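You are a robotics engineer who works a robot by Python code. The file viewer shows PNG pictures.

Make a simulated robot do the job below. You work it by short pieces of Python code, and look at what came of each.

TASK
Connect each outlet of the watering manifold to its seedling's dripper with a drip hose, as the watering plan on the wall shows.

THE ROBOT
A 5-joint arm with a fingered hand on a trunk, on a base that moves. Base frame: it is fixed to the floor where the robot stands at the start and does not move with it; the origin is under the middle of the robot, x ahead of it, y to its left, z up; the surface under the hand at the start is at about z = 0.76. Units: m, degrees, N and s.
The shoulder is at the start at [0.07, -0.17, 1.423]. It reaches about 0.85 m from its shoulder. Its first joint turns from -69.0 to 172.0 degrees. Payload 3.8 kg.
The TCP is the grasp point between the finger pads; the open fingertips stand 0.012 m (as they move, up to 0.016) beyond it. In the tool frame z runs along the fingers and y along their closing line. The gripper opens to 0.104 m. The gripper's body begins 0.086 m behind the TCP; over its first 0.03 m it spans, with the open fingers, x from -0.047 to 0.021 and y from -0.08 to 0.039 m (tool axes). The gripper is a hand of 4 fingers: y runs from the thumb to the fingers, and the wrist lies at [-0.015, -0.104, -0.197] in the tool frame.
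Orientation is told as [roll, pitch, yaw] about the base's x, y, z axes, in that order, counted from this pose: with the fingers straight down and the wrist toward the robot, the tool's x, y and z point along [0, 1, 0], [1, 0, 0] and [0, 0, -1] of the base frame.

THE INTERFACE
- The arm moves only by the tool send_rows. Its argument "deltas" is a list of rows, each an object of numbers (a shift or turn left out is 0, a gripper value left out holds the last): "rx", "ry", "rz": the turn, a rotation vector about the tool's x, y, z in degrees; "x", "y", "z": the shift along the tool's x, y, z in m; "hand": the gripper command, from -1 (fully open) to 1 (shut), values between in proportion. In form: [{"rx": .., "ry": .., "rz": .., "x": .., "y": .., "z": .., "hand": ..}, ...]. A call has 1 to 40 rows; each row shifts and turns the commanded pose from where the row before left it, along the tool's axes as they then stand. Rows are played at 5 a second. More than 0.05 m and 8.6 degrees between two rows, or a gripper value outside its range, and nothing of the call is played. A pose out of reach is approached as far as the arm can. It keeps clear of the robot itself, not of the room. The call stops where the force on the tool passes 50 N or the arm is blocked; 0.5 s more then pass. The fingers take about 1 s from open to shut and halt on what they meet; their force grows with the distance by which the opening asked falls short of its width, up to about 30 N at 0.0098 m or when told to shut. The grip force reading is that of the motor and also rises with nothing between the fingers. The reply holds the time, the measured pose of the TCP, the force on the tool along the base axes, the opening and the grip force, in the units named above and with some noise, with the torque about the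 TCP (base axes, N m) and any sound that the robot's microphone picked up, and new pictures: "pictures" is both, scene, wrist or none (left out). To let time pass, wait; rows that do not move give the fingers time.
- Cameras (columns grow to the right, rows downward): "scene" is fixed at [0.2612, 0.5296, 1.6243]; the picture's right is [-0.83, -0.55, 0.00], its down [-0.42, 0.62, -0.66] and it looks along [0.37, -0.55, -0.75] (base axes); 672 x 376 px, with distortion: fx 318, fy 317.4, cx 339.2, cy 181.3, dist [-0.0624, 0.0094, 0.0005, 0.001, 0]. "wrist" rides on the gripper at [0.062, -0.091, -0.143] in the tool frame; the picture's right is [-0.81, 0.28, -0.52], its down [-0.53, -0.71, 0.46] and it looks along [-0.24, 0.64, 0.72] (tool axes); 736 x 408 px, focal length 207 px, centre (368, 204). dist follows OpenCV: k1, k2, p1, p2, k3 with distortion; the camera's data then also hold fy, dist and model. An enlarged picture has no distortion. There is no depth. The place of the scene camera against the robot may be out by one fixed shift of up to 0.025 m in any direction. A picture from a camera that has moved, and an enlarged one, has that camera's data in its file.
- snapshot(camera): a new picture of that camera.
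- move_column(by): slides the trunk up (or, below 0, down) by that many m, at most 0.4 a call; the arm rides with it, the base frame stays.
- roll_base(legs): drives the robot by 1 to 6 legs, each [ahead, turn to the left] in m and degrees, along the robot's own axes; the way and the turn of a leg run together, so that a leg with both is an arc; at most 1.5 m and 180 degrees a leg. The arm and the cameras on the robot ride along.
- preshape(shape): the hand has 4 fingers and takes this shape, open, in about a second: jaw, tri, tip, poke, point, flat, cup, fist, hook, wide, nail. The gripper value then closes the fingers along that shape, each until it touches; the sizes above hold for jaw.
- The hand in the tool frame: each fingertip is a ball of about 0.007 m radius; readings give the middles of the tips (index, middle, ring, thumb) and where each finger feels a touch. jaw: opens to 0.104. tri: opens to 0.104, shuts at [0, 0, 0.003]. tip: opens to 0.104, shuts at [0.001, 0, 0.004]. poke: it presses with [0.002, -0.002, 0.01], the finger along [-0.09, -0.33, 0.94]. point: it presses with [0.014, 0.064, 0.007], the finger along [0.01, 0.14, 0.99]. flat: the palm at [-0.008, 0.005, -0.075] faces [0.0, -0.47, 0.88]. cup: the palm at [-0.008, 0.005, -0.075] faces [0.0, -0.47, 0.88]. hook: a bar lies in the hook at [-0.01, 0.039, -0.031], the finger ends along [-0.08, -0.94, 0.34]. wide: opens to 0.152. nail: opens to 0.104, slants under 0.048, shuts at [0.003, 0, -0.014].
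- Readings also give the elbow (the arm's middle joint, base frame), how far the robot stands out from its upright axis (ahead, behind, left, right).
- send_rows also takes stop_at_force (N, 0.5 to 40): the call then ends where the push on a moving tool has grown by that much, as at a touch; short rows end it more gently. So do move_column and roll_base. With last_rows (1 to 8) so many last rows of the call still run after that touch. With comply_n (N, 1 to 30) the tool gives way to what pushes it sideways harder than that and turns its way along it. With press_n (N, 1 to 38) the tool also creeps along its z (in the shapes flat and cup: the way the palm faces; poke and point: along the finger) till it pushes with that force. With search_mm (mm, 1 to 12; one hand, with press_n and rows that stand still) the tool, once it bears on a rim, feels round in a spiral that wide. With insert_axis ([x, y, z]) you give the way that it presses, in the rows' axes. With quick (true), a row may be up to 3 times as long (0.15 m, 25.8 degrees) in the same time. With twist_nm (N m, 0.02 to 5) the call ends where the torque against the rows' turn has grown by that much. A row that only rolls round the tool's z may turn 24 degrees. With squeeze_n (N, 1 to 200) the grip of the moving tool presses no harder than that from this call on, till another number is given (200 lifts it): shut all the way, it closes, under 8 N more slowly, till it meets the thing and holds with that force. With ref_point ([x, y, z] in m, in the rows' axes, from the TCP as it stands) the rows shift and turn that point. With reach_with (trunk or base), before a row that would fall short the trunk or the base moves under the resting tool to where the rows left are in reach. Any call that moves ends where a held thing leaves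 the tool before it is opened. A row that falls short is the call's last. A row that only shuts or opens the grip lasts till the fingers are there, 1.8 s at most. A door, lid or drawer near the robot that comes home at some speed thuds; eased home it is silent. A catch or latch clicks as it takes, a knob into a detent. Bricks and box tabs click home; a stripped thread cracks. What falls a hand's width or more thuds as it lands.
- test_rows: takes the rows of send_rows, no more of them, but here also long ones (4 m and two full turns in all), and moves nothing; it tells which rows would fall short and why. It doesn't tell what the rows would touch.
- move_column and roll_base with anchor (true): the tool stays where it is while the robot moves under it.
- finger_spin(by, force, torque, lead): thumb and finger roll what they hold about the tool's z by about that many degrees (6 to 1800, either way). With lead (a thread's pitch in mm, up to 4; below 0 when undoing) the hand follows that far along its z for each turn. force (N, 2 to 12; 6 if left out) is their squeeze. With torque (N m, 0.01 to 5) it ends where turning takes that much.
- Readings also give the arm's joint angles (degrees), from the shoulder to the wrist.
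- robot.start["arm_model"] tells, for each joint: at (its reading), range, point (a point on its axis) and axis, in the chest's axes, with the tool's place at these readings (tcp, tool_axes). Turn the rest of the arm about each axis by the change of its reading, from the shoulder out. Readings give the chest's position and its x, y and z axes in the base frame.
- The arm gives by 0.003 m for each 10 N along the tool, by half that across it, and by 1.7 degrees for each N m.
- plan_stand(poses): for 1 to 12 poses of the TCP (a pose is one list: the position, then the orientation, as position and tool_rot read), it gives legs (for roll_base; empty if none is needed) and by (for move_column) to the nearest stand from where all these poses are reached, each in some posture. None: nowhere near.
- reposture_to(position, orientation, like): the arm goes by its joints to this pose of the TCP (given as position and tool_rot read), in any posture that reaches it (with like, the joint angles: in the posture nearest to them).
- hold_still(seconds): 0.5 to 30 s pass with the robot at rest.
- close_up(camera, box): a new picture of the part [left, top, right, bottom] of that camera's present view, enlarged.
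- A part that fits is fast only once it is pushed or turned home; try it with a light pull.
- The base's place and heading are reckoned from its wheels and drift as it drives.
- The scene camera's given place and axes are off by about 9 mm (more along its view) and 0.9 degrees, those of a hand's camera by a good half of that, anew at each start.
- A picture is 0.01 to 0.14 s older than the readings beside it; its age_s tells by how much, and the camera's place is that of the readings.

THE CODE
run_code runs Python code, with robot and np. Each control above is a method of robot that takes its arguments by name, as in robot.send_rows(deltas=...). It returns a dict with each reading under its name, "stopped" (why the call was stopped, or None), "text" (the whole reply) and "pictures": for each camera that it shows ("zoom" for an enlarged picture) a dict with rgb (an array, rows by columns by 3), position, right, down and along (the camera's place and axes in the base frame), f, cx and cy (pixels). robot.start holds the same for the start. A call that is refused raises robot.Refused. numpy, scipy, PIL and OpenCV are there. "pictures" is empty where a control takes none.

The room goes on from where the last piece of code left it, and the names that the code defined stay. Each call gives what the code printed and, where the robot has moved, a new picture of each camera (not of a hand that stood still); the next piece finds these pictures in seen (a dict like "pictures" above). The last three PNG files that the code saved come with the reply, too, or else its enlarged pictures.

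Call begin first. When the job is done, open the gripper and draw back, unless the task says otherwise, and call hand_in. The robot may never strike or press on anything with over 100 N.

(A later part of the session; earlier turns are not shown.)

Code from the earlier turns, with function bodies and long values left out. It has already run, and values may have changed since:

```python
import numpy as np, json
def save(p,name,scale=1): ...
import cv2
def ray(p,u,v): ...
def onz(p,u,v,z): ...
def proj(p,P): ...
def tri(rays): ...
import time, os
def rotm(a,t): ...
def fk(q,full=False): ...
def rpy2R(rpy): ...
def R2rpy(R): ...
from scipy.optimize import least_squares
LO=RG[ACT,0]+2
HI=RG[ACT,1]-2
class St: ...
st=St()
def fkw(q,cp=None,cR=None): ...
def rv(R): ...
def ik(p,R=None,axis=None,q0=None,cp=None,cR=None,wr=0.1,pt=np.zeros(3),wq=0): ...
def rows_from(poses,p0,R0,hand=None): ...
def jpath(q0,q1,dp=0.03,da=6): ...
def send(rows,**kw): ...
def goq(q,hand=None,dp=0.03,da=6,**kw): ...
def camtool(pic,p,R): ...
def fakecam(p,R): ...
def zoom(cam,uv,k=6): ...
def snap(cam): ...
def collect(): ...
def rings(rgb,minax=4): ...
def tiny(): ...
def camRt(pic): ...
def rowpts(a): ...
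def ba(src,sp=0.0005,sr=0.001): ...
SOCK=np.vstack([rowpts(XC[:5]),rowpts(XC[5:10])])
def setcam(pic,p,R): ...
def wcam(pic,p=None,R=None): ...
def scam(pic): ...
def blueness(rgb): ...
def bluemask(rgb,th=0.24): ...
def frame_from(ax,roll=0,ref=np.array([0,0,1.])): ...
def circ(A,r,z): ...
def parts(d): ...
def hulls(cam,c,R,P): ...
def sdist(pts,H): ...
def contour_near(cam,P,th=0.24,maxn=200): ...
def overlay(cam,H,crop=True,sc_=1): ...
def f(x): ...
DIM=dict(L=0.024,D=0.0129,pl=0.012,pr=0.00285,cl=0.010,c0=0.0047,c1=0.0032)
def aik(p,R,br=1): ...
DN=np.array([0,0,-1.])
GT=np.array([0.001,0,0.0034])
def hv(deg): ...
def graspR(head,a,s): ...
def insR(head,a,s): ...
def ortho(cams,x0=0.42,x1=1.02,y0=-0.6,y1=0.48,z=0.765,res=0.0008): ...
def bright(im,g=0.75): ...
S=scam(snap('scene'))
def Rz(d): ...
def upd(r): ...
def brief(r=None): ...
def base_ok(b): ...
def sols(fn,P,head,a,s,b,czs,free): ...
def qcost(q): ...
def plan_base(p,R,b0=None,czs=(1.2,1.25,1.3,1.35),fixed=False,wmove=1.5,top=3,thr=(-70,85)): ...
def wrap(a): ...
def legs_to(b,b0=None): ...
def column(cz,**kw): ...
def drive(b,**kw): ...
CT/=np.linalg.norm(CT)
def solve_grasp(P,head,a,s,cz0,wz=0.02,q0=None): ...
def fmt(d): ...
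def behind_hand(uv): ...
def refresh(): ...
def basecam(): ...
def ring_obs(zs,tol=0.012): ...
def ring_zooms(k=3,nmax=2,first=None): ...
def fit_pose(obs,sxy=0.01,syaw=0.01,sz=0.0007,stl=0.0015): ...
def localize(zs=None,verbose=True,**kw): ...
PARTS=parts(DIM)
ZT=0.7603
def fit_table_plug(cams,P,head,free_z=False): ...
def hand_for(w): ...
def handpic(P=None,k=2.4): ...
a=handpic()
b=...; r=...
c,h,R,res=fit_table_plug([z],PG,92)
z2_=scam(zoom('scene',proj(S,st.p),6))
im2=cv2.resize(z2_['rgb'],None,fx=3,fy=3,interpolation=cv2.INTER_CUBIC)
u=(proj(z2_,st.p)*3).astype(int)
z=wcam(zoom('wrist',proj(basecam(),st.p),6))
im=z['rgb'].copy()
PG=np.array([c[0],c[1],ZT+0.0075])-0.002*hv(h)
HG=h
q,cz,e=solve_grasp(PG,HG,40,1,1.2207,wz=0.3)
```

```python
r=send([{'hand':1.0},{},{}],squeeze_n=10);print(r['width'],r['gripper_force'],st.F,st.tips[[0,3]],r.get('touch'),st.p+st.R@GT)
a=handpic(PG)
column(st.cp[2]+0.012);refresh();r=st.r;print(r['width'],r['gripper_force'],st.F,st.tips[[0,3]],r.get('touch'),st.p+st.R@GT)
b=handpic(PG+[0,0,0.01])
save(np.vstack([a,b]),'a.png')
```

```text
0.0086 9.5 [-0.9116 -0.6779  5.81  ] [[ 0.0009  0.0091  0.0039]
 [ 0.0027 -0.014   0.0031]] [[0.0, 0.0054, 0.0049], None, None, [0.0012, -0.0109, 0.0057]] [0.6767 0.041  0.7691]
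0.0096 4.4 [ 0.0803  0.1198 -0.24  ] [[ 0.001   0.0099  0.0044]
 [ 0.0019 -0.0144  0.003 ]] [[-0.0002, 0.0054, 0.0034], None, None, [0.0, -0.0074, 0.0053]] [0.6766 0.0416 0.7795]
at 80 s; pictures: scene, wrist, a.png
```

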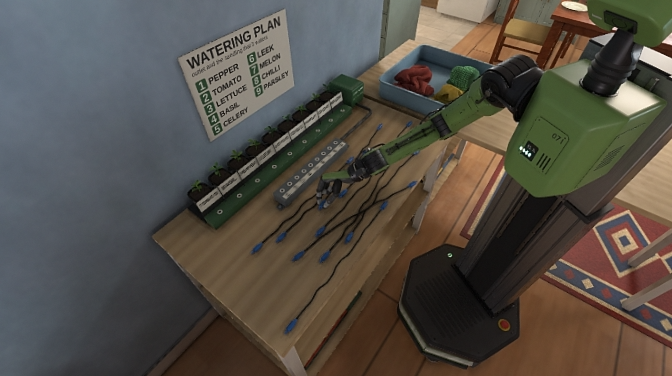

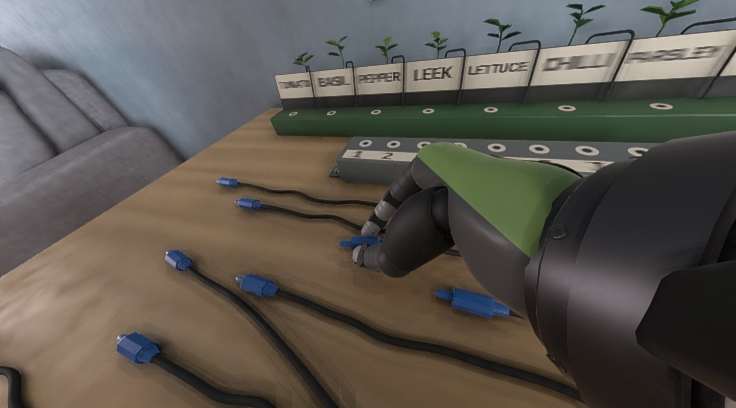

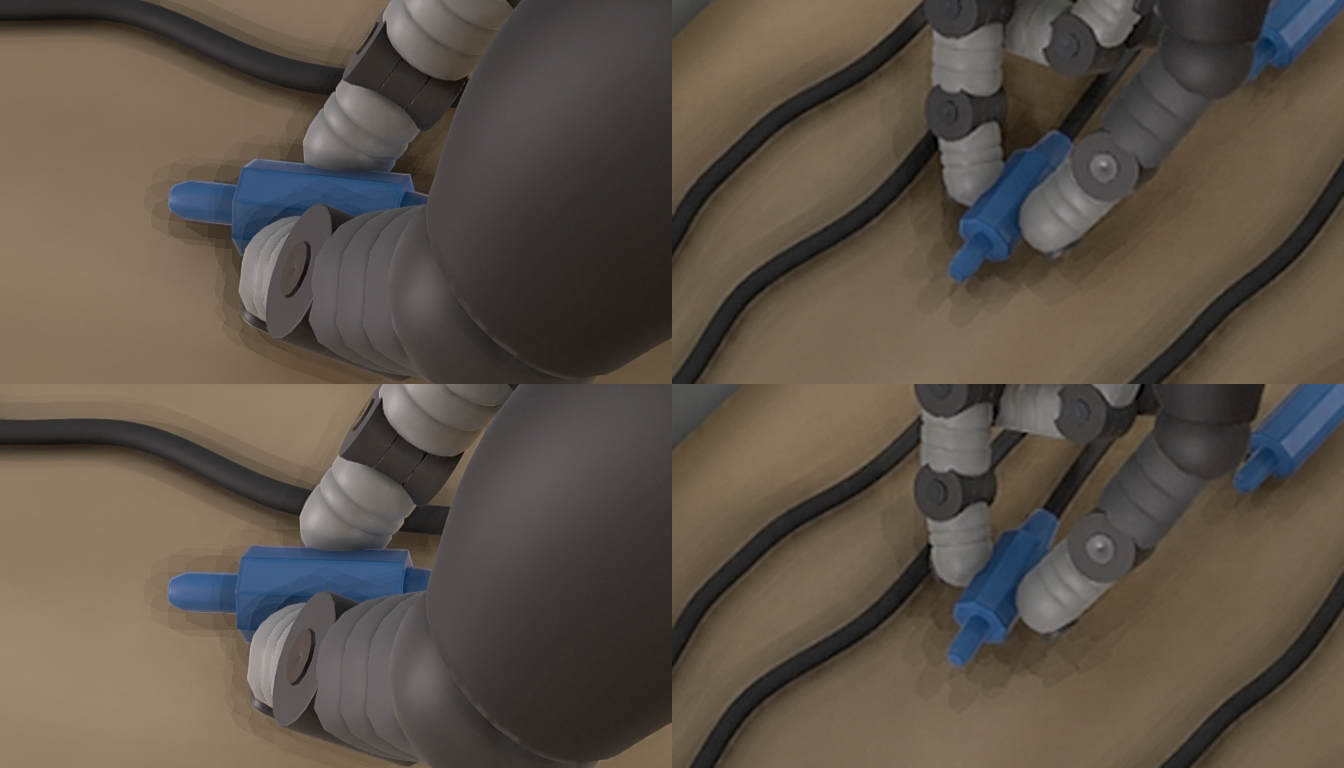

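```python
def contours_all(cam,P,rad,th=0.24,maxn=260):
    m=bluemask(cam['rgb'],th);n,lab,stt,cen=cv2.connectedComponentsWithStats(m)
    uv=proj(cam,P);rp=rad*cam['f']/((P-cam['position'])@cam['along']);out=[]
    for i in range(1,n):
        if stt[i,4]<12 or np.hypot(*(cen[i]-uv))>rp: continue
        cs,_=cv2.findContours((lab==i).astype(np.uint8),cv2.RETR_EXTERNAL,cv2.CHAIN_APPROX_NONE)
        out.append(max(cs,key=len)[:,0,:]+0.5)
    if not out: return np.zeros((0,2))
    c=np.vstack(out);H,W=m.shape;c=c[(c[:,0]>2)&(c[:,0]<W-2)&(c[:,1]>2)&(c[:,1]<H-2)]
    return c[::max(1,len(c)//maxn)]
def asym(d,s=1.0):
    return np.where(d>0,np.sign(d)*np.sqrt(2*9*(np.sqrt(1+(d/3)**2)-1)),-s*np.sqrt(d*d/(d*d+4*s*s))*2)
def fit_hand(cams,ct0,at0,sc=(0.003,0.0012,0.003),sa=0.25,shift=0.0012,starts=3):
    """plug pose in the tool frame. cams[0] is the wrist view; later ones get a free image shift."""
    P0=st.p+st.R@ct0;cons=[contours_all(c,P0,0.026) for c in cams]
    B=frame_from(at0,0,np.array([0,1.,0]))
    def un(x):
        at=at0+B[:,0]*x[3]+B[:,1]*x[4];at/=np.linalg.norm(at);return x[:3],frame_from(at,x[5],np.array([0,1.,0]))
    def f(x):
        ct,Rt=un(x);e=[]
        for k,(cm,pts) in enumerate(zip(cams,cons)):
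            if len(pts)==0: continue
            sh=np.zeros(3) if k==0 else x[6]*cm['right']+x[7]*cm['down']
            d=sdist(pts,hulls(cm,st.p+st.R@ct+sh,st.R@Rt,PARTS))+0.5
            e.append(asym(d*(1 if k==0 else 1.5))*0.5)
        return np.r_[np.concatenate(e),(x[:3]-ct0)/sc,x[3]/0.12,x[4]/sa,x[5]/0.25,x[6:8]/shift]
    best=None
    # start from the silhouette's extreme along the axis
    for k in range(starts):
        x0=np.r_[ct0,0,(0,0.2,-0.2,0.4,-0.4)[k],0,0,0]
        s=least_squares(f,x0,x_scale=[1e-3]*3+[.05]*3+[1e-3]*2,max_nfev=40)
        if best is None or s.cost<best.cost: best=s
    x=best.x;ct,Rt=un(x)
    d=sdist(cons[0],hulls(cams[0],st.p+st.R@ct,st.R@Rt,PARTS))+0.5 if len(cons[0]) else np.array([9.])
    return dict(ct=ct,Rt=Rt,at=Rt[:,2],sh=x[6:8],inl=float(np.mean(np.abs(d)<1.5)),out=float(np.mean(d>2.5)),n=[len(c) for c in cons])
def crop_up(cam,im,P,k=2.4,W=672,H=384):
    u=proj(cam,P).astype(int);w,h=int(W/2/k),int(H/2/k);u=np.clip(u,[w,h],[im.shape[1]-w,im.shape[0]-h])
    return cv2.resize(im[u[1]-h:u[1]+h,u[0]-w:u[0]+w],(W,H),interpolation=cv2.INTER_CUBIC)
def inhand(ct0=None,at0=None,scene=True,**kw):
    ct0=st.ct if ct0 is None else ct0;at0=st.at if at0 is None else at0
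    P=st.p+st.R@ct0
    cams=[wcam(zoom('wrist',proj(basecam(),P+st.R@at0*0.008),6))]
    if scene: cams.append(scam(zoom('scene',proj(S,P),6)))
    o=fit_hand(cams,ct0,at0,**kw);st.ct,st.at,st.Rt=o['ct'],o['at'],o['Rt'];st.cams=cams
    P=st.p+st.R@st.ct
    ims=[overlay(cams[0],hulls(cams[0],P,st.R@st.Rt,PARTS))[:384,32:704]]
    if scene:
        cm=cams[1];ims.append(crop_up(cm,overlay(cm,hulls(cm,P+o['sh'][0]*cm['right']+o['sh'][1]*cm['down'],st.R@st.Rt,PARTS)),P))
    print('inhand ct',(st.ct*1e3).round(1),'a %.1f'%np.degrees(np.arctan2(st.at[2],abs(st.at[0]))),'skew %.1f'%np.degrees(np.arcsin(st.at[1])),'sh',(o['sh']*1e3).round(1),'inl %.2f out %.2f'%(o['inl'],o['out']),o['n'],'w',st.w,'g',st.r['gripper_force'])
    return bright(np.hstack(ims))
a_=np.radians(41);t0=time.time()
a=inhand(np.array([0,-0.001,0.006]),np.array([np.cos(a_),0,np.sin(a_)]));print(time.time()-t0)
for sq in (16,30):
    r=send([{'hand':1.0},{},{},{}],squeeze_n=sq);print(r['width'],r['gripper_force'],st.tips[[0,3]].tolist(),r.get('touch'))
    b=inhand()
save(np.vstack([a,b]),'a.png')
```

```text
inhand ct [-0.9  0.1  7.9] a 40.7 skew -8.7 sh [ 0.1 -1.2] inl 0.57 out 0.00 [300, 146] w 0.0096 g 4.4
3.0302724838256836
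0.0085 7.6 [[0.0014, 0.0092, 0.0043], [0.002, -0.0141, 0.0031]] [[-0.0012, 0.0049, 0.0044], None, None, [0.0009, -0.0092, 0.005]]
inhand ct [-0.8  0.1  8.6] a 40.2 skew -6.1 sh [ 0.7 -1.3] inl 0.55 out 0.00 [292, 148] w 0.0085 g 7.6
STOPPED stopped in row 4: the held thing left the tool; the commanded pose is now the measured one
0.0002 4.8 [[0.0018, 0.0056, 0.0041], [0.0002, -0.0076, 0.0041]] None
inhand ct [-7.1  0.7 15.1] a 41.1 skew -4.5 sh [-0.1 -0.9] inl 0.68 out 0.00 [310, 93] w 0.0002 g 4.8
at 82 s; pictures: scene, wrist, a.png
```

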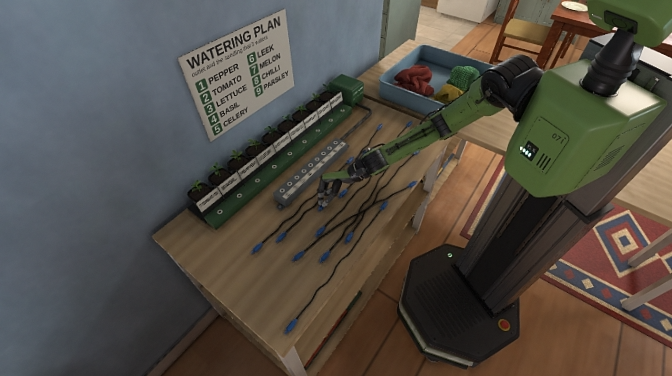

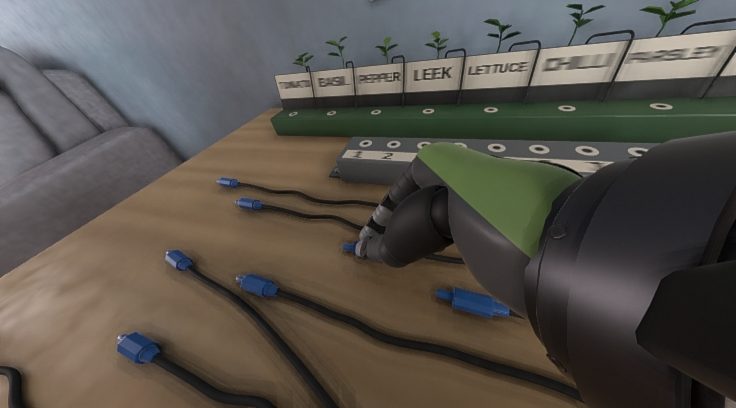

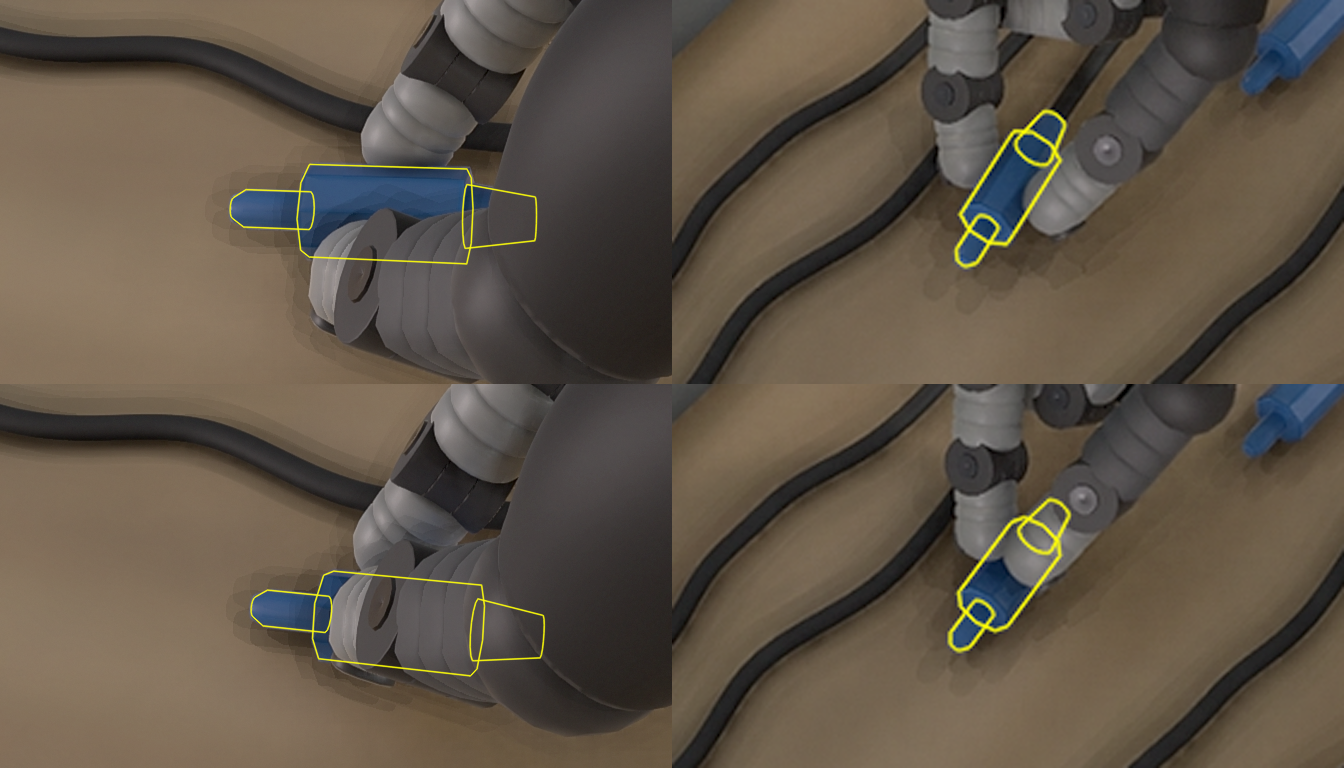

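```python
column(st.cp[2]+0.02);send([{'hand':hand_for(0.025)},{},{}]);column(st.cp[2]+0.07);refresh()
def solve_grasp(P,head,a,s,cz0,phi=0,wz=0.3,turn=False,q0=None):
    pv=hv(head);R=graspR(head,a,s)
    if q0 is None: q0=aik(st.cR.T@(P-R@GT-np.r_[st.cp[:2],cz0]),st.cR.T@R)[0]
    def f(x):
        p,R=fkw(x[:5],np.r_[st.cp[:2],x[5]],Rz(x[6])@st.cR);c=R[:,1]
        aa=np.arctan2(R[:,2]@pv,-R[2,2])
        return np.r_[(p+R@GT-P)*10,(-c[2]-np.sin(np.radians(phi)))*0.3,(R@CT@pv)*0.1,(aa-np.radians(a))*0.08,(x[5]-cz0)*wz,x[6]*(1e-6 if turn else 1)]
    s_=least_squares(f,np.r_[np.clip(q0,LO+.1,HI-.1),cz0,0],bounds=(np.r_[LO,1.12,-60],np.r_[HI,1.45,60]),x_scale=[30]*5+[0.1,30],xtol=1e-10,ftol=1e-12)
    e=s_.fun;return s_.x[:5],s_.x[5],dict(pos=np.linalg.norm(e[:3])/10,phi=phi+np.degrees(e[3]/.3),skew=np.degrees(e[4]/.1),a=a+np.degrees(e[5]/.08),turn=s_.x[6])
def look_plug(P,h):
    z=wcam(zoom('wrist',proj(basecam(),P),6));c,h,R,res=fit_table_plug([z],P,h);st.pz=overlay(z,hulls(z,c,R,PARTS));print('plug',c,'head %.1f res %.2f'%(h,res));return c,h
c,h=look_plug(PG,HG)
PG=np.array([c[0],c[1],ZT+0.009])-0.001*hv(h);HG=h
q,cz,e=solve_grasp(PG,HG,40,1,1.25,phi=5,turn=True);print(q,cz,fmt(e))
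if abs(e['turn'])>1: upd(robot.roll_base(legs=[[0,float(e['turn'])]]))
q,cz,e=solve_grasp(PG,HG,40,1,1.25,phi=5);print(q,cz,fmt(e))
column(cz+0.09);goq(q);refresh();localize();c,h=look_plug(PG,HG)
PG=np.array([c[0],c[1],ZT+0.009])-0.001*hv(h);HG=h
def shift(d,n=1,still=0,**kw):
    p0,R0=fkw(st.q);g0=p0+R0@GT
    q,e=ik(g0+np.array(d),R=R0,pt=GT,wr=0.01)
    ps=jpath(st.q,q) if n==1 else [fkw(st.q+(q-st.q)*k/n) for k in range(n+1)]
    return send(rows_from(ps[1:],*ps[0],hand=kw.pop('hand',None))+[{}]*still,**kw)
g=st.p+st.R@GT;shift(np.r_[(PG-g)[:2],0]);column(st.cp[2]-(g[2]-ZT-0.014));refresh()
print('phi',np.degrees(-st.R[2,1]),'a',np.degrees(np.arctan2(st.R[:,2]@hv(HG),-st.R[2,2])))
for k in range(7):
    upd(robot.move_column(by=-0.0015));refresh();g=st.p+st.R@GT
    print((g-[*PG[:2],ZT]).round(4),st.F.round(1),st.tips[[0,3]].tolist(),st.r.get('touch'))
    if st.F[2]>6: break
save(handpic(PG),'a.png')
```

```text
plug [0.6777 0.0428 0.7667] head 94.5 res 0.32
[-27.066   48.8394 100.6198 -36.2768 122.1532] 1.2500000019717765 {'pos': 0.0, 'phi': 5.0, 'skew': -0.0, 'a': 40.0, 'turn': 10.262}
[-26.9192  48.6676 100.5893 -36.2733 121.9534] 1.2500413872185216 {'pos': 0.0, 'phi': 4.9902, 'skew': -0.0295, 'a': 40.0831, 'turn': 0.0}
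loc rings [0, 9, 10, 11, 13, 14] d(mm) [ 0.4 -0.7 -0.6] deg [ 0.04  0.03 -0.08] res 0.12 Twb [ 0.0013  0.0011 -0.2106]
plug [0.6778 0.0438 0.7667] head 96.8 res 1.63
phi 4.894029194764507 a 40.05067121471196
[ 0.0003 -0.0015  0.0121] [0.1 0.1 1.4] [[0.0003, 0.0188, 0.0041], [-0.0001, -0.0192, 0.0028]] None
[0.0012 0.     0.0107] [ 0.3 -0.7  3.9] [[-0.0009, 0.0175, 0.0039], [-0.0001, -0.0192, 0.0028]] [[-0.0055, 0.0179, 0.0107], None, None, None]
[0.0012 0.0003 0.0108] [-0.3 -1.2  5.7] [[0.0003, 0.0182, 0.0041], [-0.0001, -0.0192, 0.0028]] [[-0.0053, 0.0187, 0.0111], None, None, None]
[0.0014 0.0003 0.0106] [-1.3 -3.   8.3] [[0.0006, 0.0171, 0.004], [-0.0001, -0.0192, 0.0028]] [[-0.0047, 0.0174, 0.0109], None, None, None]
at 98 s; pictures: scene, wrist, a.png
```

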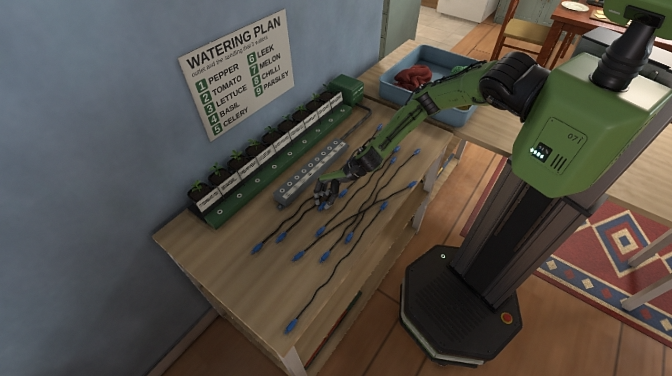

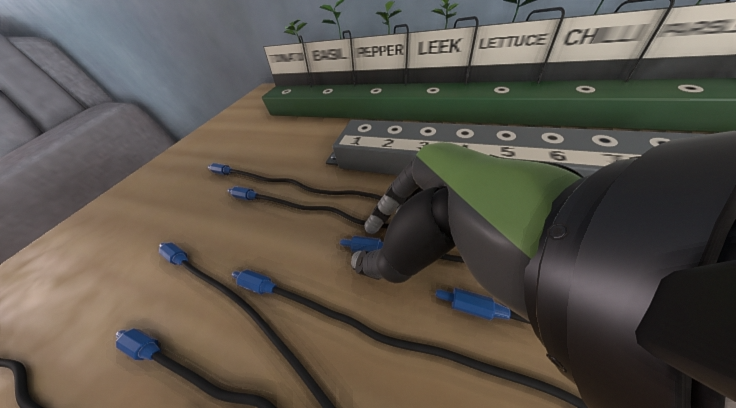

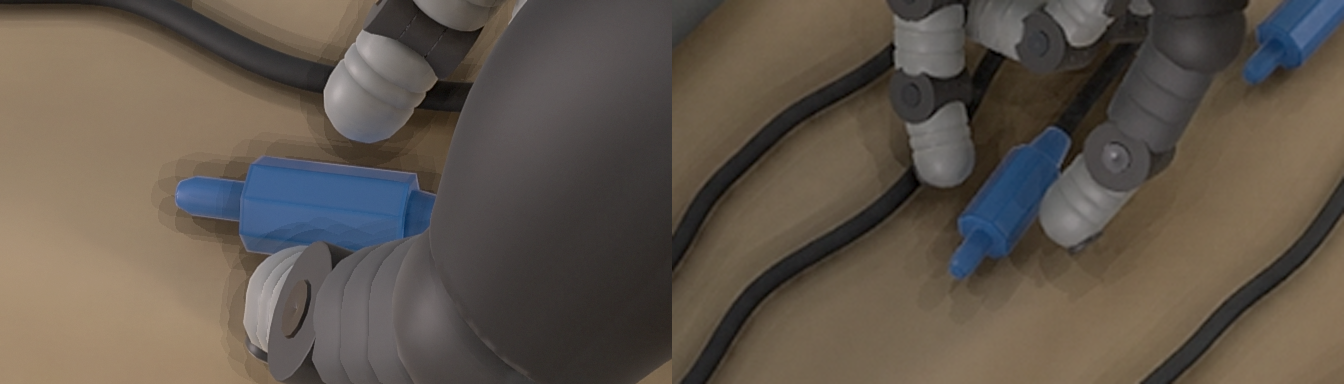

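```python
upd(robot.move_column(by=0.09));refresh()
q,cz,e=solve_grasp(PG,94.5,40,1,1.27,phi=1,turn=True);print(q,cz,fmt(e))
upd(robot.roll_base(legs=[[0,float(e['turn'])]]))
q,cz,e=solve_grasp(PG,94.5,40,1,1.27,phi=1);print(q,cz,fmt(e))
column(cz+0.11);goq(q);refresh();c,h=look_plug(PG,HG)
PG=np.array([c[0],c[1],ZT+0.009])-0.001*hv(h);HG=h
g=st.p+st.R@GT;shift(np.r_[(PG-g)[:2]+0.0008*st.R[:2,1],0]);column(st.cp[2]-(g[2]-ZT-0.013));refresh()
print('phi',np.degrees(-st.R[2,1]),'a',np.degrees(np.arctan2(st.R[:,2]@hv(HG),-st.R[2,2])))
for k in range(7):
    upd(robot.move_column(by=-0.0015));refresh();g=st.p+st.R@GT
    print((g-[*PG[:2],ZT]).round(4),st.F.round(1),st.r.get('touch'))
    if st.F[2]>6: break
r=send([{'hand':1.0},{},{}],squeeze_n=8);print(r['width'],r['gripper_force'],st.F,st.tips[[0,3]].tolist(),r.get('touch'))
upd(robot.move_column(by=0.015));refresh();print(st.tips[[0,3]].tolist(),st.r.get('touch'))
a=inhand(np.array([0,-0.001,0.007]),np.array([np.cos(a_),0,np.sin(a_)]))
upd(robot.move_column(by=0.1));upd(robot.hold_still(seconds=3));print(st.tips[[0,3]].tolist(),st.r.get('touch'))
b=inhand()
save(np.vstack([a,b]),'a.png')
```

```text
[-15.2683  34.3558  95.3976 -34.9726  99.2291] 1.2699999957469048 {'pos': 0.0, 'phi': 1.0, 'skew': 0.0, 'a': 40.0, 'turn': -6.9016}
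[-14.922   34.0735  95.1815 -34.949   98.9479] 1.2701909255286266 {'pos': 0.0, 'phi': 0.9784, 'skew': -0.1329, 'a': 40.0714, 'turn': 0.0}
plug [0.6778 0.0423 0.7667] head 94.4 res 0.33
phi 0.7999740062335605 a 39.984351572681284
[ 0.0017 -0.0002  0.0115] [-0.3  0.  -0.4] None
[ 0.0006 -0.0008  0.0103] [-0.2  0.5  0.3] None
[0.0009 0.0007 0.0088] [ 0.2 -0.6  3.5] [[-0.0048, 0.0188, 0.0117], None, None, [-0.005, -0.0209, 0.0114]]
[0.001  0.0011 0.0089] [ 0.9 -0.2  5.3] [[-0.0051, 0.0193, 0.011], None, None, None]
[0.0027 0.0014 0.009 ] [ 0.4 -0.9  6.5] [[-0.0052, 0.0186, 0.0109], None, None, [-0.0044, -0.0207, 0.0111]]
0.0059 3.8 [ 1.4371 -0.7953  7.6   ] [[0.0002, 0.0149, 0.0048], [0.001, -0.0105, 0.0041]] [[-0.0037, 0.0144, 0.0112], None, None, [-0.0005, -0.0073, 0.0068]]
[[-0.0001, 0.0146, 0.0042], [0.0002, -0.01, 0.003]] [[0.0007, 0.0092, 0.0044], None, None, [0.0009, -0.0045, 0.004]]
inhand ct [-0.8  2.8  6.9] a 39.0 skew -2.2 sh [-0.   0.9] inl 0.50 out 0.00 [281, 145] w 0.0088 g 3.5
[[-0.0001, 0.0146, 0.0042], [0.0016, -0.0109, 0.0031]] [[0.0007, 0.009, 0.0042], None, None, [0.0017, -0.0052, 0.0041]]
inhand ct [-0.2  2.8  7.7] a 32.7 skew 1.4 sh [ 2.  -0.3] inl 0.54 out 0.00 [288, 143] w 0.0087 g 2.9
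at 120 s; pictures: scene, wrist, a.png
```

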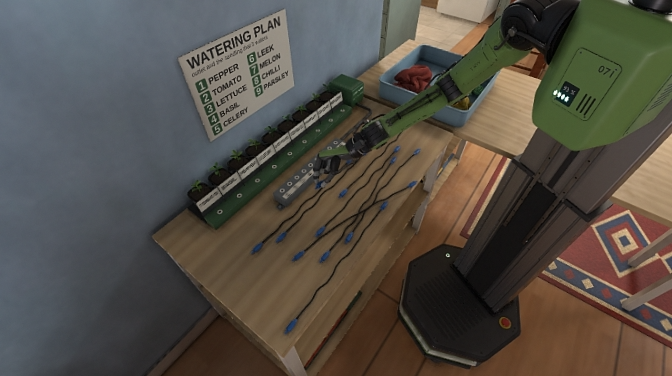

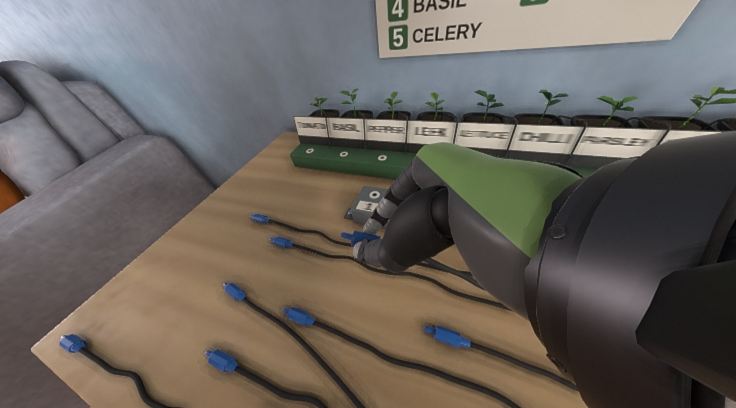

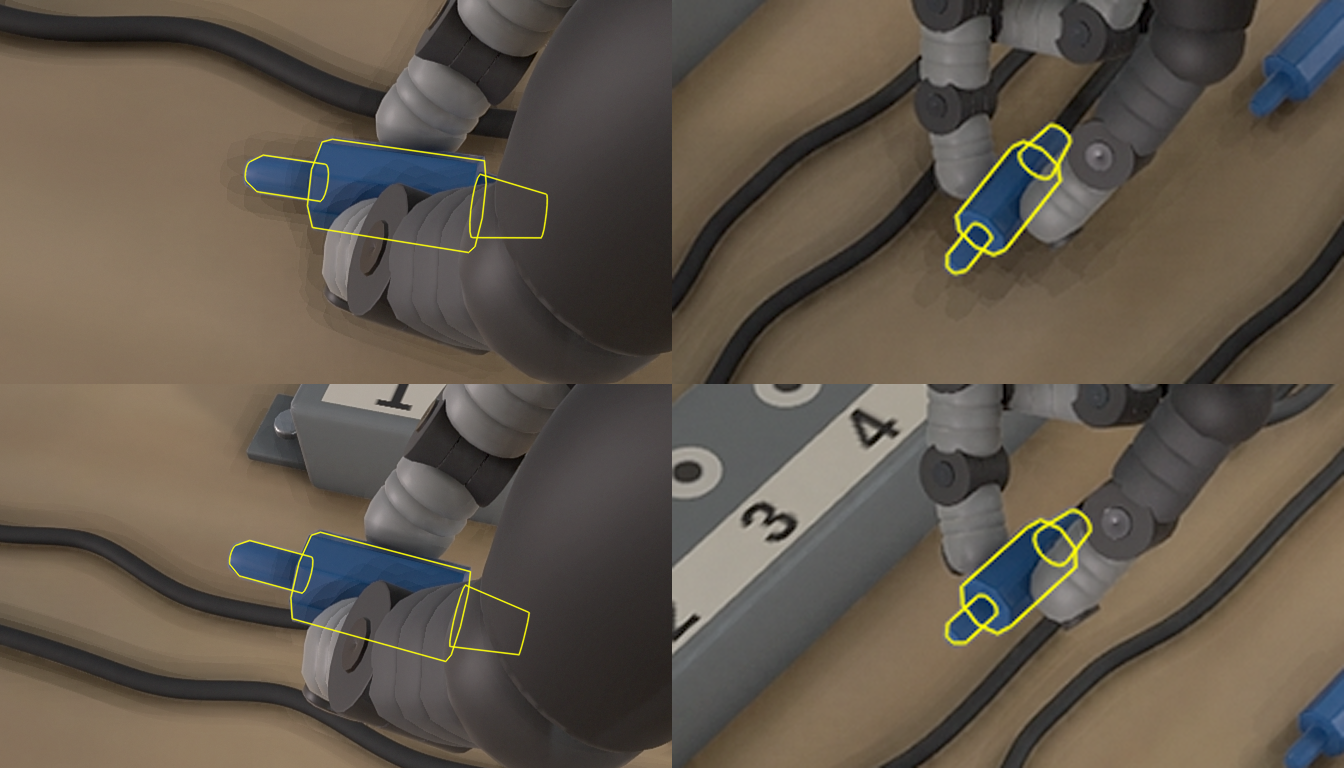

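```python
zz=scam(zoom('scene',proj(S,st.p+[0,-0.1,-0.05]),4));save(bright(zz['rgb']),'b.png',1.3)
upd(robot.move_column(by=-0.085));refresh()
for sq in (12,16):
    r=send([{'hand':1.0},{},{},{}],squeeze_n=sq);print(st.tips[[0,3]].tolist(),r.get('touch'))
    b=inhand()
upd(robot.hold_still(seconds=10));b=inhand()
upd(robot.hold_still(seconds=10));b=inhand()
save(b,'a.png')
```

```text
[[0.0001, 0.0133, 0.0038], [0.0003, -0.0102, 0.0027]] [[0.0009, 0.0088, 0.0039], None, None, [-0.0001, -0.0046, 0.004]]
inhand ct [-1.4  3.9  9.2] a 34.2 skew -3.6 sh [ 1.2 -0.8] inl 0.53 out 0.01 [285, 138] w 0.0083 g 5.5
[[0.0019, 0.0134, 0.0033], [0.0009, -0.0097, 0.0039]] [[0.0007, 0.0082, 0.0043], None, None, [0.0001, -0.0041, 0.0041]]
inhand ct [-0.9  4.5  9.9] a 33.8 skew -3.7 sh [ 2.4 -0.5] inl 0.52 out 0.00 [280, 141] w 0.0074 g 7.5
inhand ct [-1.1  4.2 10. ] a 34.0 skew -0.5 sh [ 2.3 -0.4] inl 0.54 out 0.00 [269, 140] w 0.0067 g 7.2
inhand ct [-0.9  3.8  8.5] a 34.4 skew -1.4 sh [1.8 0.2] inl 0.55 out 0.00 [272, 144] w 0.0095 g 7.1
at 144 s; pictures: scene, wrist, b.png, a.png
```

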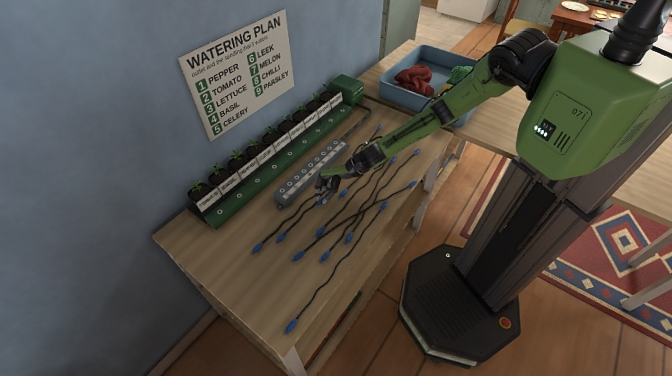

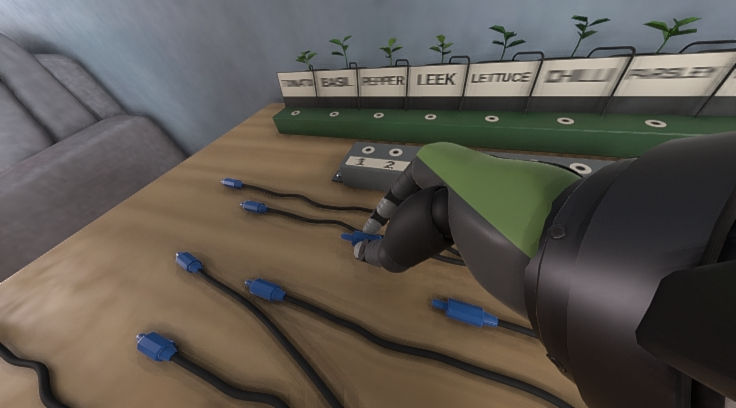

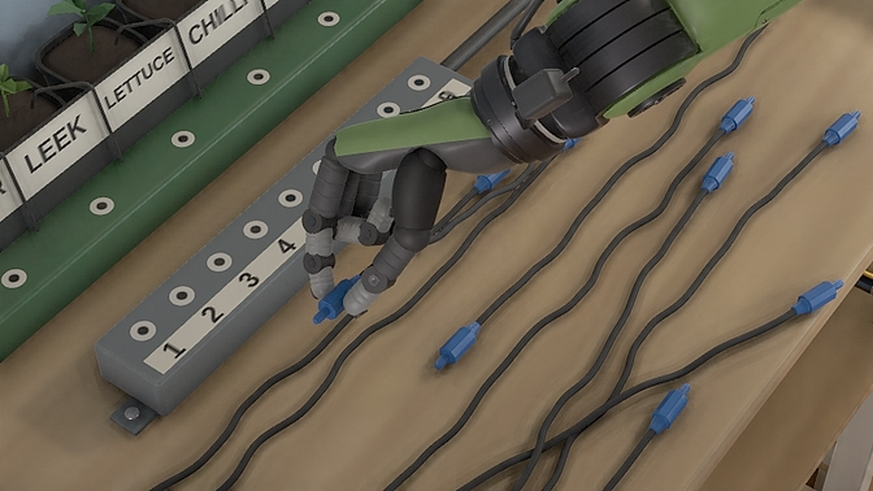

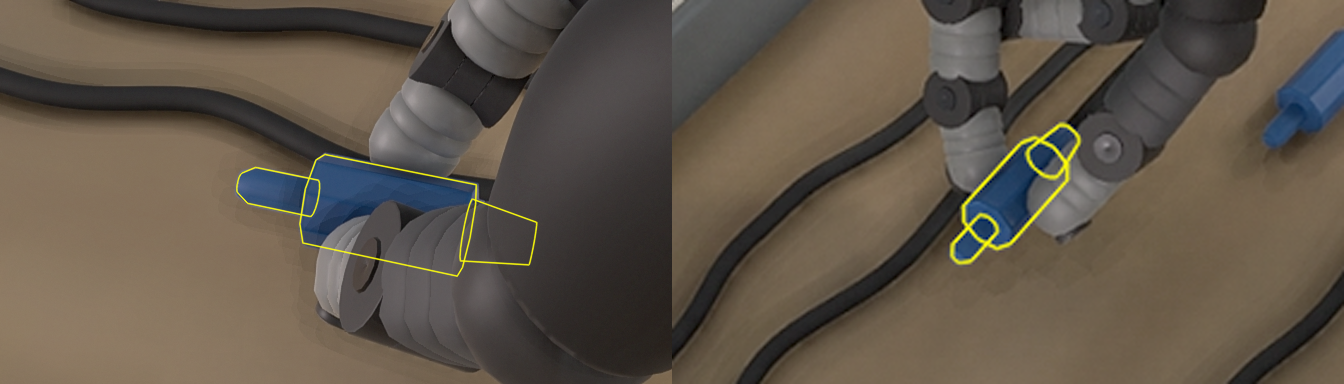

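```python
_inhand0=inhand
def inhand(ct0=None,at0=None,**kw):
    ct0=(st.ct if ct0 is None else ct0).copy();at0=(st.at if at0 is None else at0).copy()
    ct0[1]=st.tips[[0,3],1].mean()+0.0005
    at0[1]=-0.04;at0/=np.linalg.norm(at0)
    kw.setdefault('sc',(0.003,0.00015,0.003))
    return _inhand0(ct0,at0,**kw)
r=send([{'hand':1.0},{},{},{}],squeeze_n=22);print(st.tips[[0,3]].tolist(),r.get('touch'))
b=inhand();save(b,'a.png')
TIPL=DIM['L']/2+DIM['pl']
def R_ins(at,head):
    e1=at/np.linalg.norm(at);e2=np.array([0,0,1.])-e1[2]*e1;e2/=np.linalg.norm(e2)
    w=hv(head);return np.array([DN,w,np.cross(DN,w)]).T@np.array([e1,e2,np.cross(e1,e2)])
def tip_t(): return st.ct+st.at*TIPL
def ins_sols(P,cz,b=None,heads=np.arange(-130,130,2.)):
    b=st.base if b is None else b
    Z=Rz(b[2]);R=np.array([R_ins(st.at,h) for h in heads]);p=P-R@tip_t()
    q,g,ok=aik((p-np.r_[b[:2],cz])@Z,Z.T@R)
    ok&=(q[:,2]>15)&(np.abs(q[:,3])<90)&(q[:,1]>-16)&(q[:,1]<80)
    out=[]
    for j in np.where((g[:-1]*g[1:]<=0)&ok[:-1]&ok[1:])[0]:
        t=g[j]/(g[j]-g[j+1]);out.append((q[j]*(1-t)+t*q[j+1],heads[j]+2*t))
    return out
for th in (20,30,40,50):
    for cz in (1.2,1.3): print(th,cz,[(q.round().tolist(),round(h)) for q,h in ins_sols(SOCK[17],cz,np.r_[st.base[:2],th])])
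```

```text
[[0.001, 0.0132, 0.0034], [0.0009, -0.0097, 0.0039]] [[0.0, 0.0077, 0.0042], None, None, [-0.0003, -0.0048, 0.004]]
inhand ct [-0.5  2.3  6.6] a 34.8 skew -1.4 sh [0.4 1.3] inl 0.55 out 0.00 [272, 139] w 0.0094 g 9.8
20 1.2 [([23.0, 26.0, 75.0, -38.0, -40.0], -45)]
20 1.3 [([25.0, 22.0, 52.0, -16.0, -44.0], -42)]
30 1.2 [([11.0, 41.0, 80.0, -39.0, -21.0], -45)]
30 1.3 [([13.0, 34.0, 59.0, -16.0, -28.0], -40)]
40 1.2 [([-22.0, 69.0, 75.0, 1.0, 9.0], -17)]
40 1.3 [([-4.0, 48.0, 61.0, -6.0, -11.0], -31)]
50 1.2 [([-27.0, 71.0, 39.0, 54.0, 3.0], 11)]
50 1.3 [([-17.0, 57.0, 42.0, 30.0, -3.0], -9)]
at 145 s; pictures: scene, wrist, a.png
```

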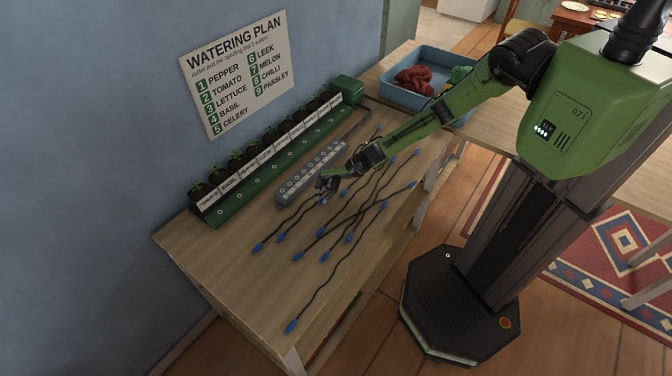

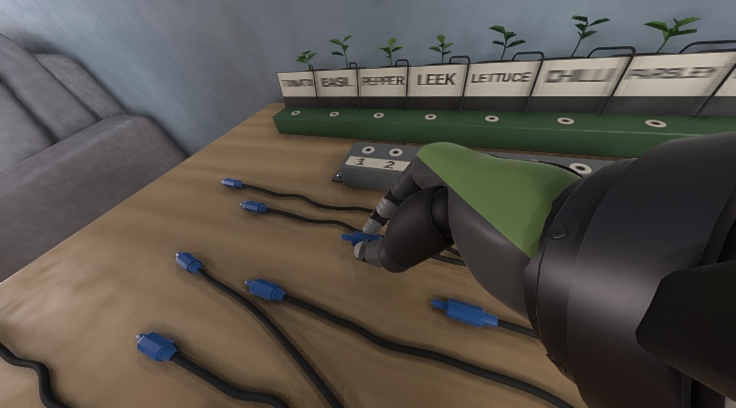

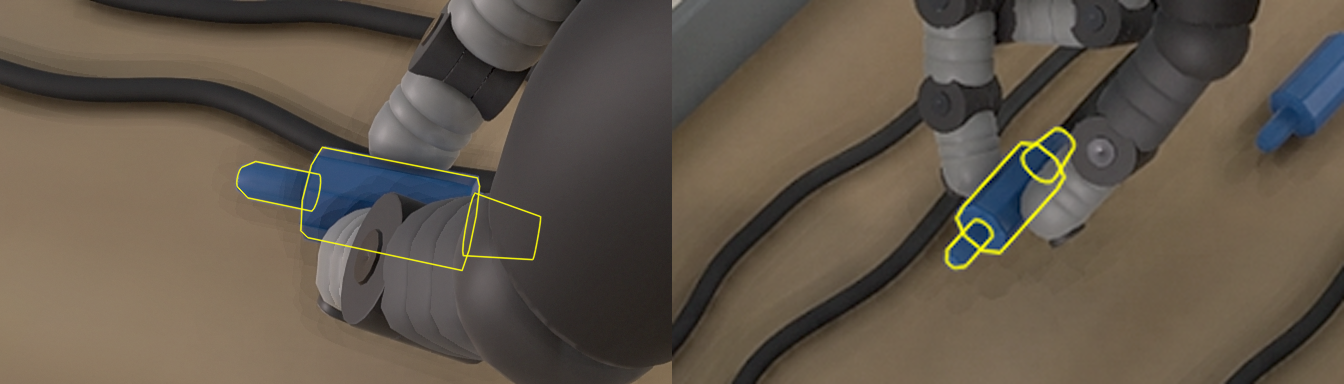

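```python
KEYP=np.array([[0,0,0.012],[0.062,-0.091,-0.143],[-0.035,0.03,-0.04],[-0.047,-0.03,-0.1],[0,0.045,-0.06],[-0.015,-0.104,-0.197]])
def path_info(q1,cz=None):
    ps=jpath(st.q,np.array(q1,float));dz=0 if cz is None else cz-st.cp[2]
    K=np.array([p+KEYP@R.T for p,R in ps])+[0,0,dz]
    print('path n',len(ps),'minz',K[...,2].min(0).round(3),'maxx %.3f'%K[...,0].max(),'tcp',np.array([p for p,R in ps])[::max(1,len(ps)//4)].round(2).tolist())
    return K
column(1.42);r=upd(robot.roll_base(legs=[[0,float(25-st.base[2])]]));brief()
q,h=ins_sols(SOCK[17],1.3)[0];print(q,h);path_info(q)
goq(q);brief();refresh()
b=inhand();save(b,'a.png')
zz=scam(zoom('scene',proj(S,np.array([0.8,-0.35,0.83])),4));save(bright(zz['rgb']),'b.png',1.3)
```

```text
t 149.4 p [ 0.7078 -0.3622  0.9169] q [-15.1  34.2  94.8 -34.6  98.9] F [0.  0.3 0.5] w 0.0091 g 10.0 base [ 0.121 -0.203 24.473] cz 1.418 stop None
[ 19.2556  27.5397  56.3217 -17.1919 -37.0934] -41.18025227682145
path n 23 minz [0.893 0.969 0.925 0.964 0.962 1.052] maxx 0.903 tcp [[0.71, -0.36, 0.92], [0.75, -0.37, 0.91], [0.79, -0.39, 0.9], [0.83, -0.4, 0.91], [0.88, -0.41, 0.93]]
STOPPED stopped in row 5: the held thing left the tool; the commanded pose is now the measured one
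t 150.6 p [ 0.7321 -0.3676  0.9116] q [-10.3  33.3  89.5 -32.2  80.1] F [ 0.3 -0.  -0.2] w 0.0002 g 3.8 base [ 0.119 -0.203 24.53 ] cz 1.419 stop stopped in row 5: the held thing left the tool; the commanded pose is now the measured one
Traceback (most recent call last):
  File "code30", line 8, in inhand
    return _inhand0(ct0,at0,**kw)
  File "code26", line 45, in inhand
    o=fit_hand(cams,ct0,at0,**kw);st.ct,st.at,st.Rt=o['ct'],o['at'],o['Rt'];st.cams=cams
  File "code26", line 32, in fit_hand
    s=least_squares(f,x0,x_scale=[1e-3]*3+[.05]*3+[1e-3]*2,max_nfev=40)
  File "code26", line 27, in f
    return np.r_[np.concatenate(e),(x[:3]-ct0)/sc,x[3]/0.12,x[4]/sa,x[5]/0.25,x[6:8]/shift]
                 ~~~~~~~~~~~~~~^^^
ValueError: need at least one array to concatenate
at 151 s; pictures: scene, wrist, 238_zoom.png, 239_zoom.png
```

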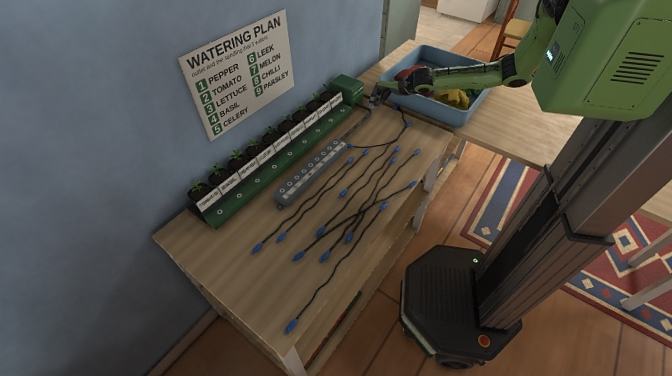

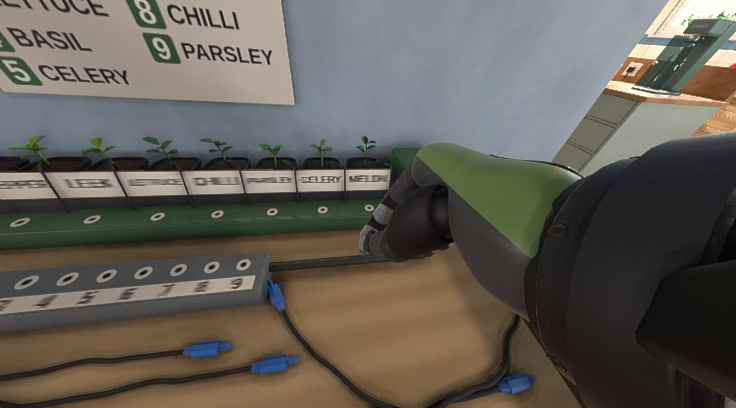

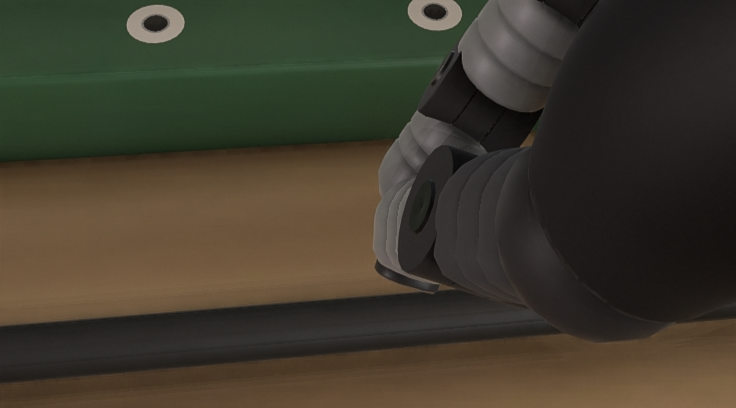

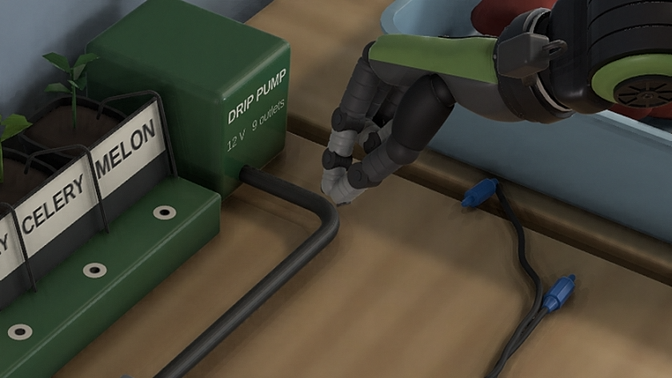

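```python
send([{'hand':hand_for(0.025)},{}]);refresh();localize()
def topview(pts=None,k=3.5,**kw):
    pts=pts or [(0.55,0.33,.76),(0.62,0.12,.76),(0.85,0.2,.76),(0.55,-0.15,.76),(0.8,-0.1,.76),(0.7,-0.48,.76)]
    return bright(ortho([scam(zoom('scene',proj(S,np.array(P)),k)) for P in pts],**kw))
save(topview(y0=-0.7,res=0.001),'a.png')
z=wcam(zoom('wrist',(276,297),6));save(bright(z['rgb']),'b.png')
```

```text
loc rings [2, 3, 4, 5, 6, 7, 8, 11, 12, 13, 14, 15, 16] d(mm) [-0.9  0.8 -1. ] deg [-0.03 -0.01  0.1 ] res 0.20 Twb [-0.0003  0.0006 -0.1117]
at 153 s; pictures: scene, wrist, a.png, b.png
```

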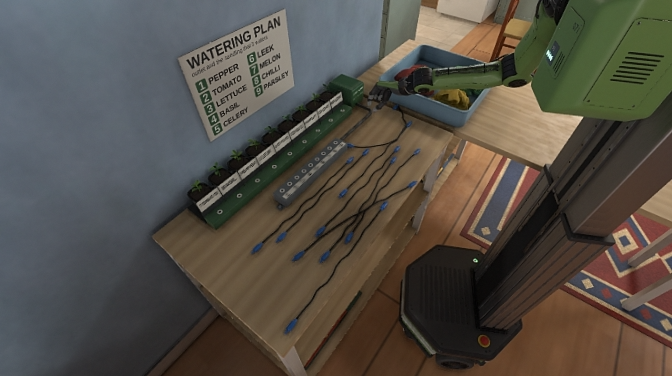

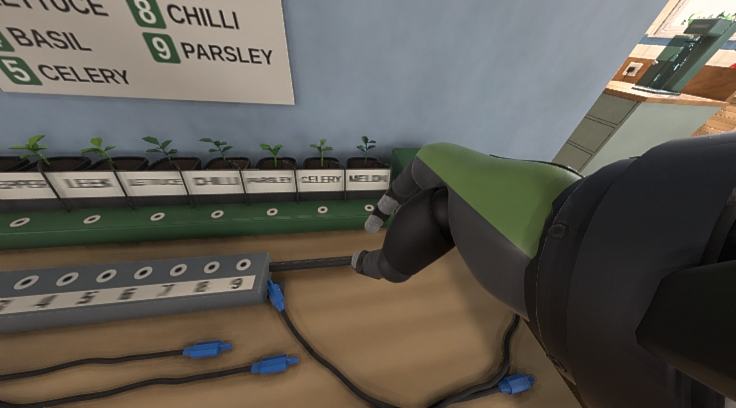

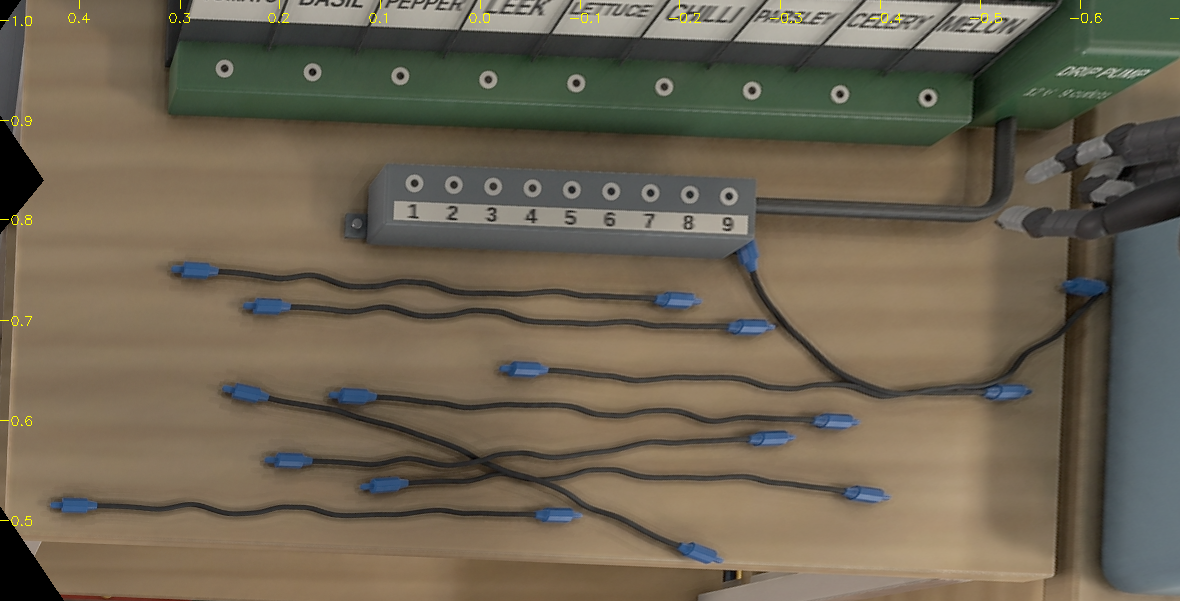

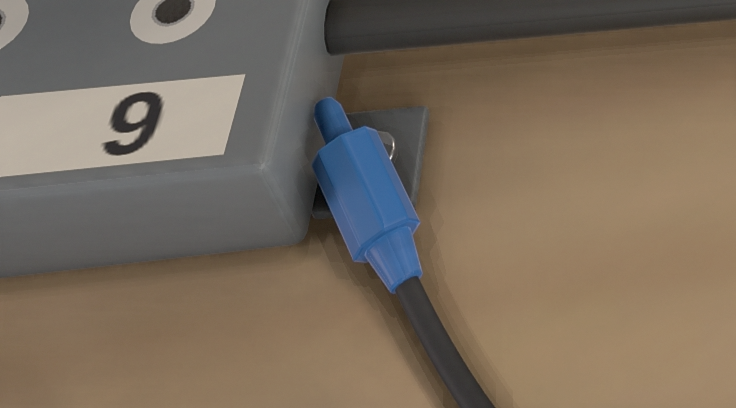

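```python
zz=scam(zoom('scene',proj(S,np.array([0.72,-0.6,0.765])),6))
save(bright(crop_up(zz,zz['rgb'],np.array([0.70,-0.58,0.765]),k=3,W=1008,H=700)),'a.png')
zw=wcam(zoom('wrist',(510,350),4));save(bright(zw['rgb']),'b.png')
```

```text
at 153 s; pictures: a.png, b.png
```

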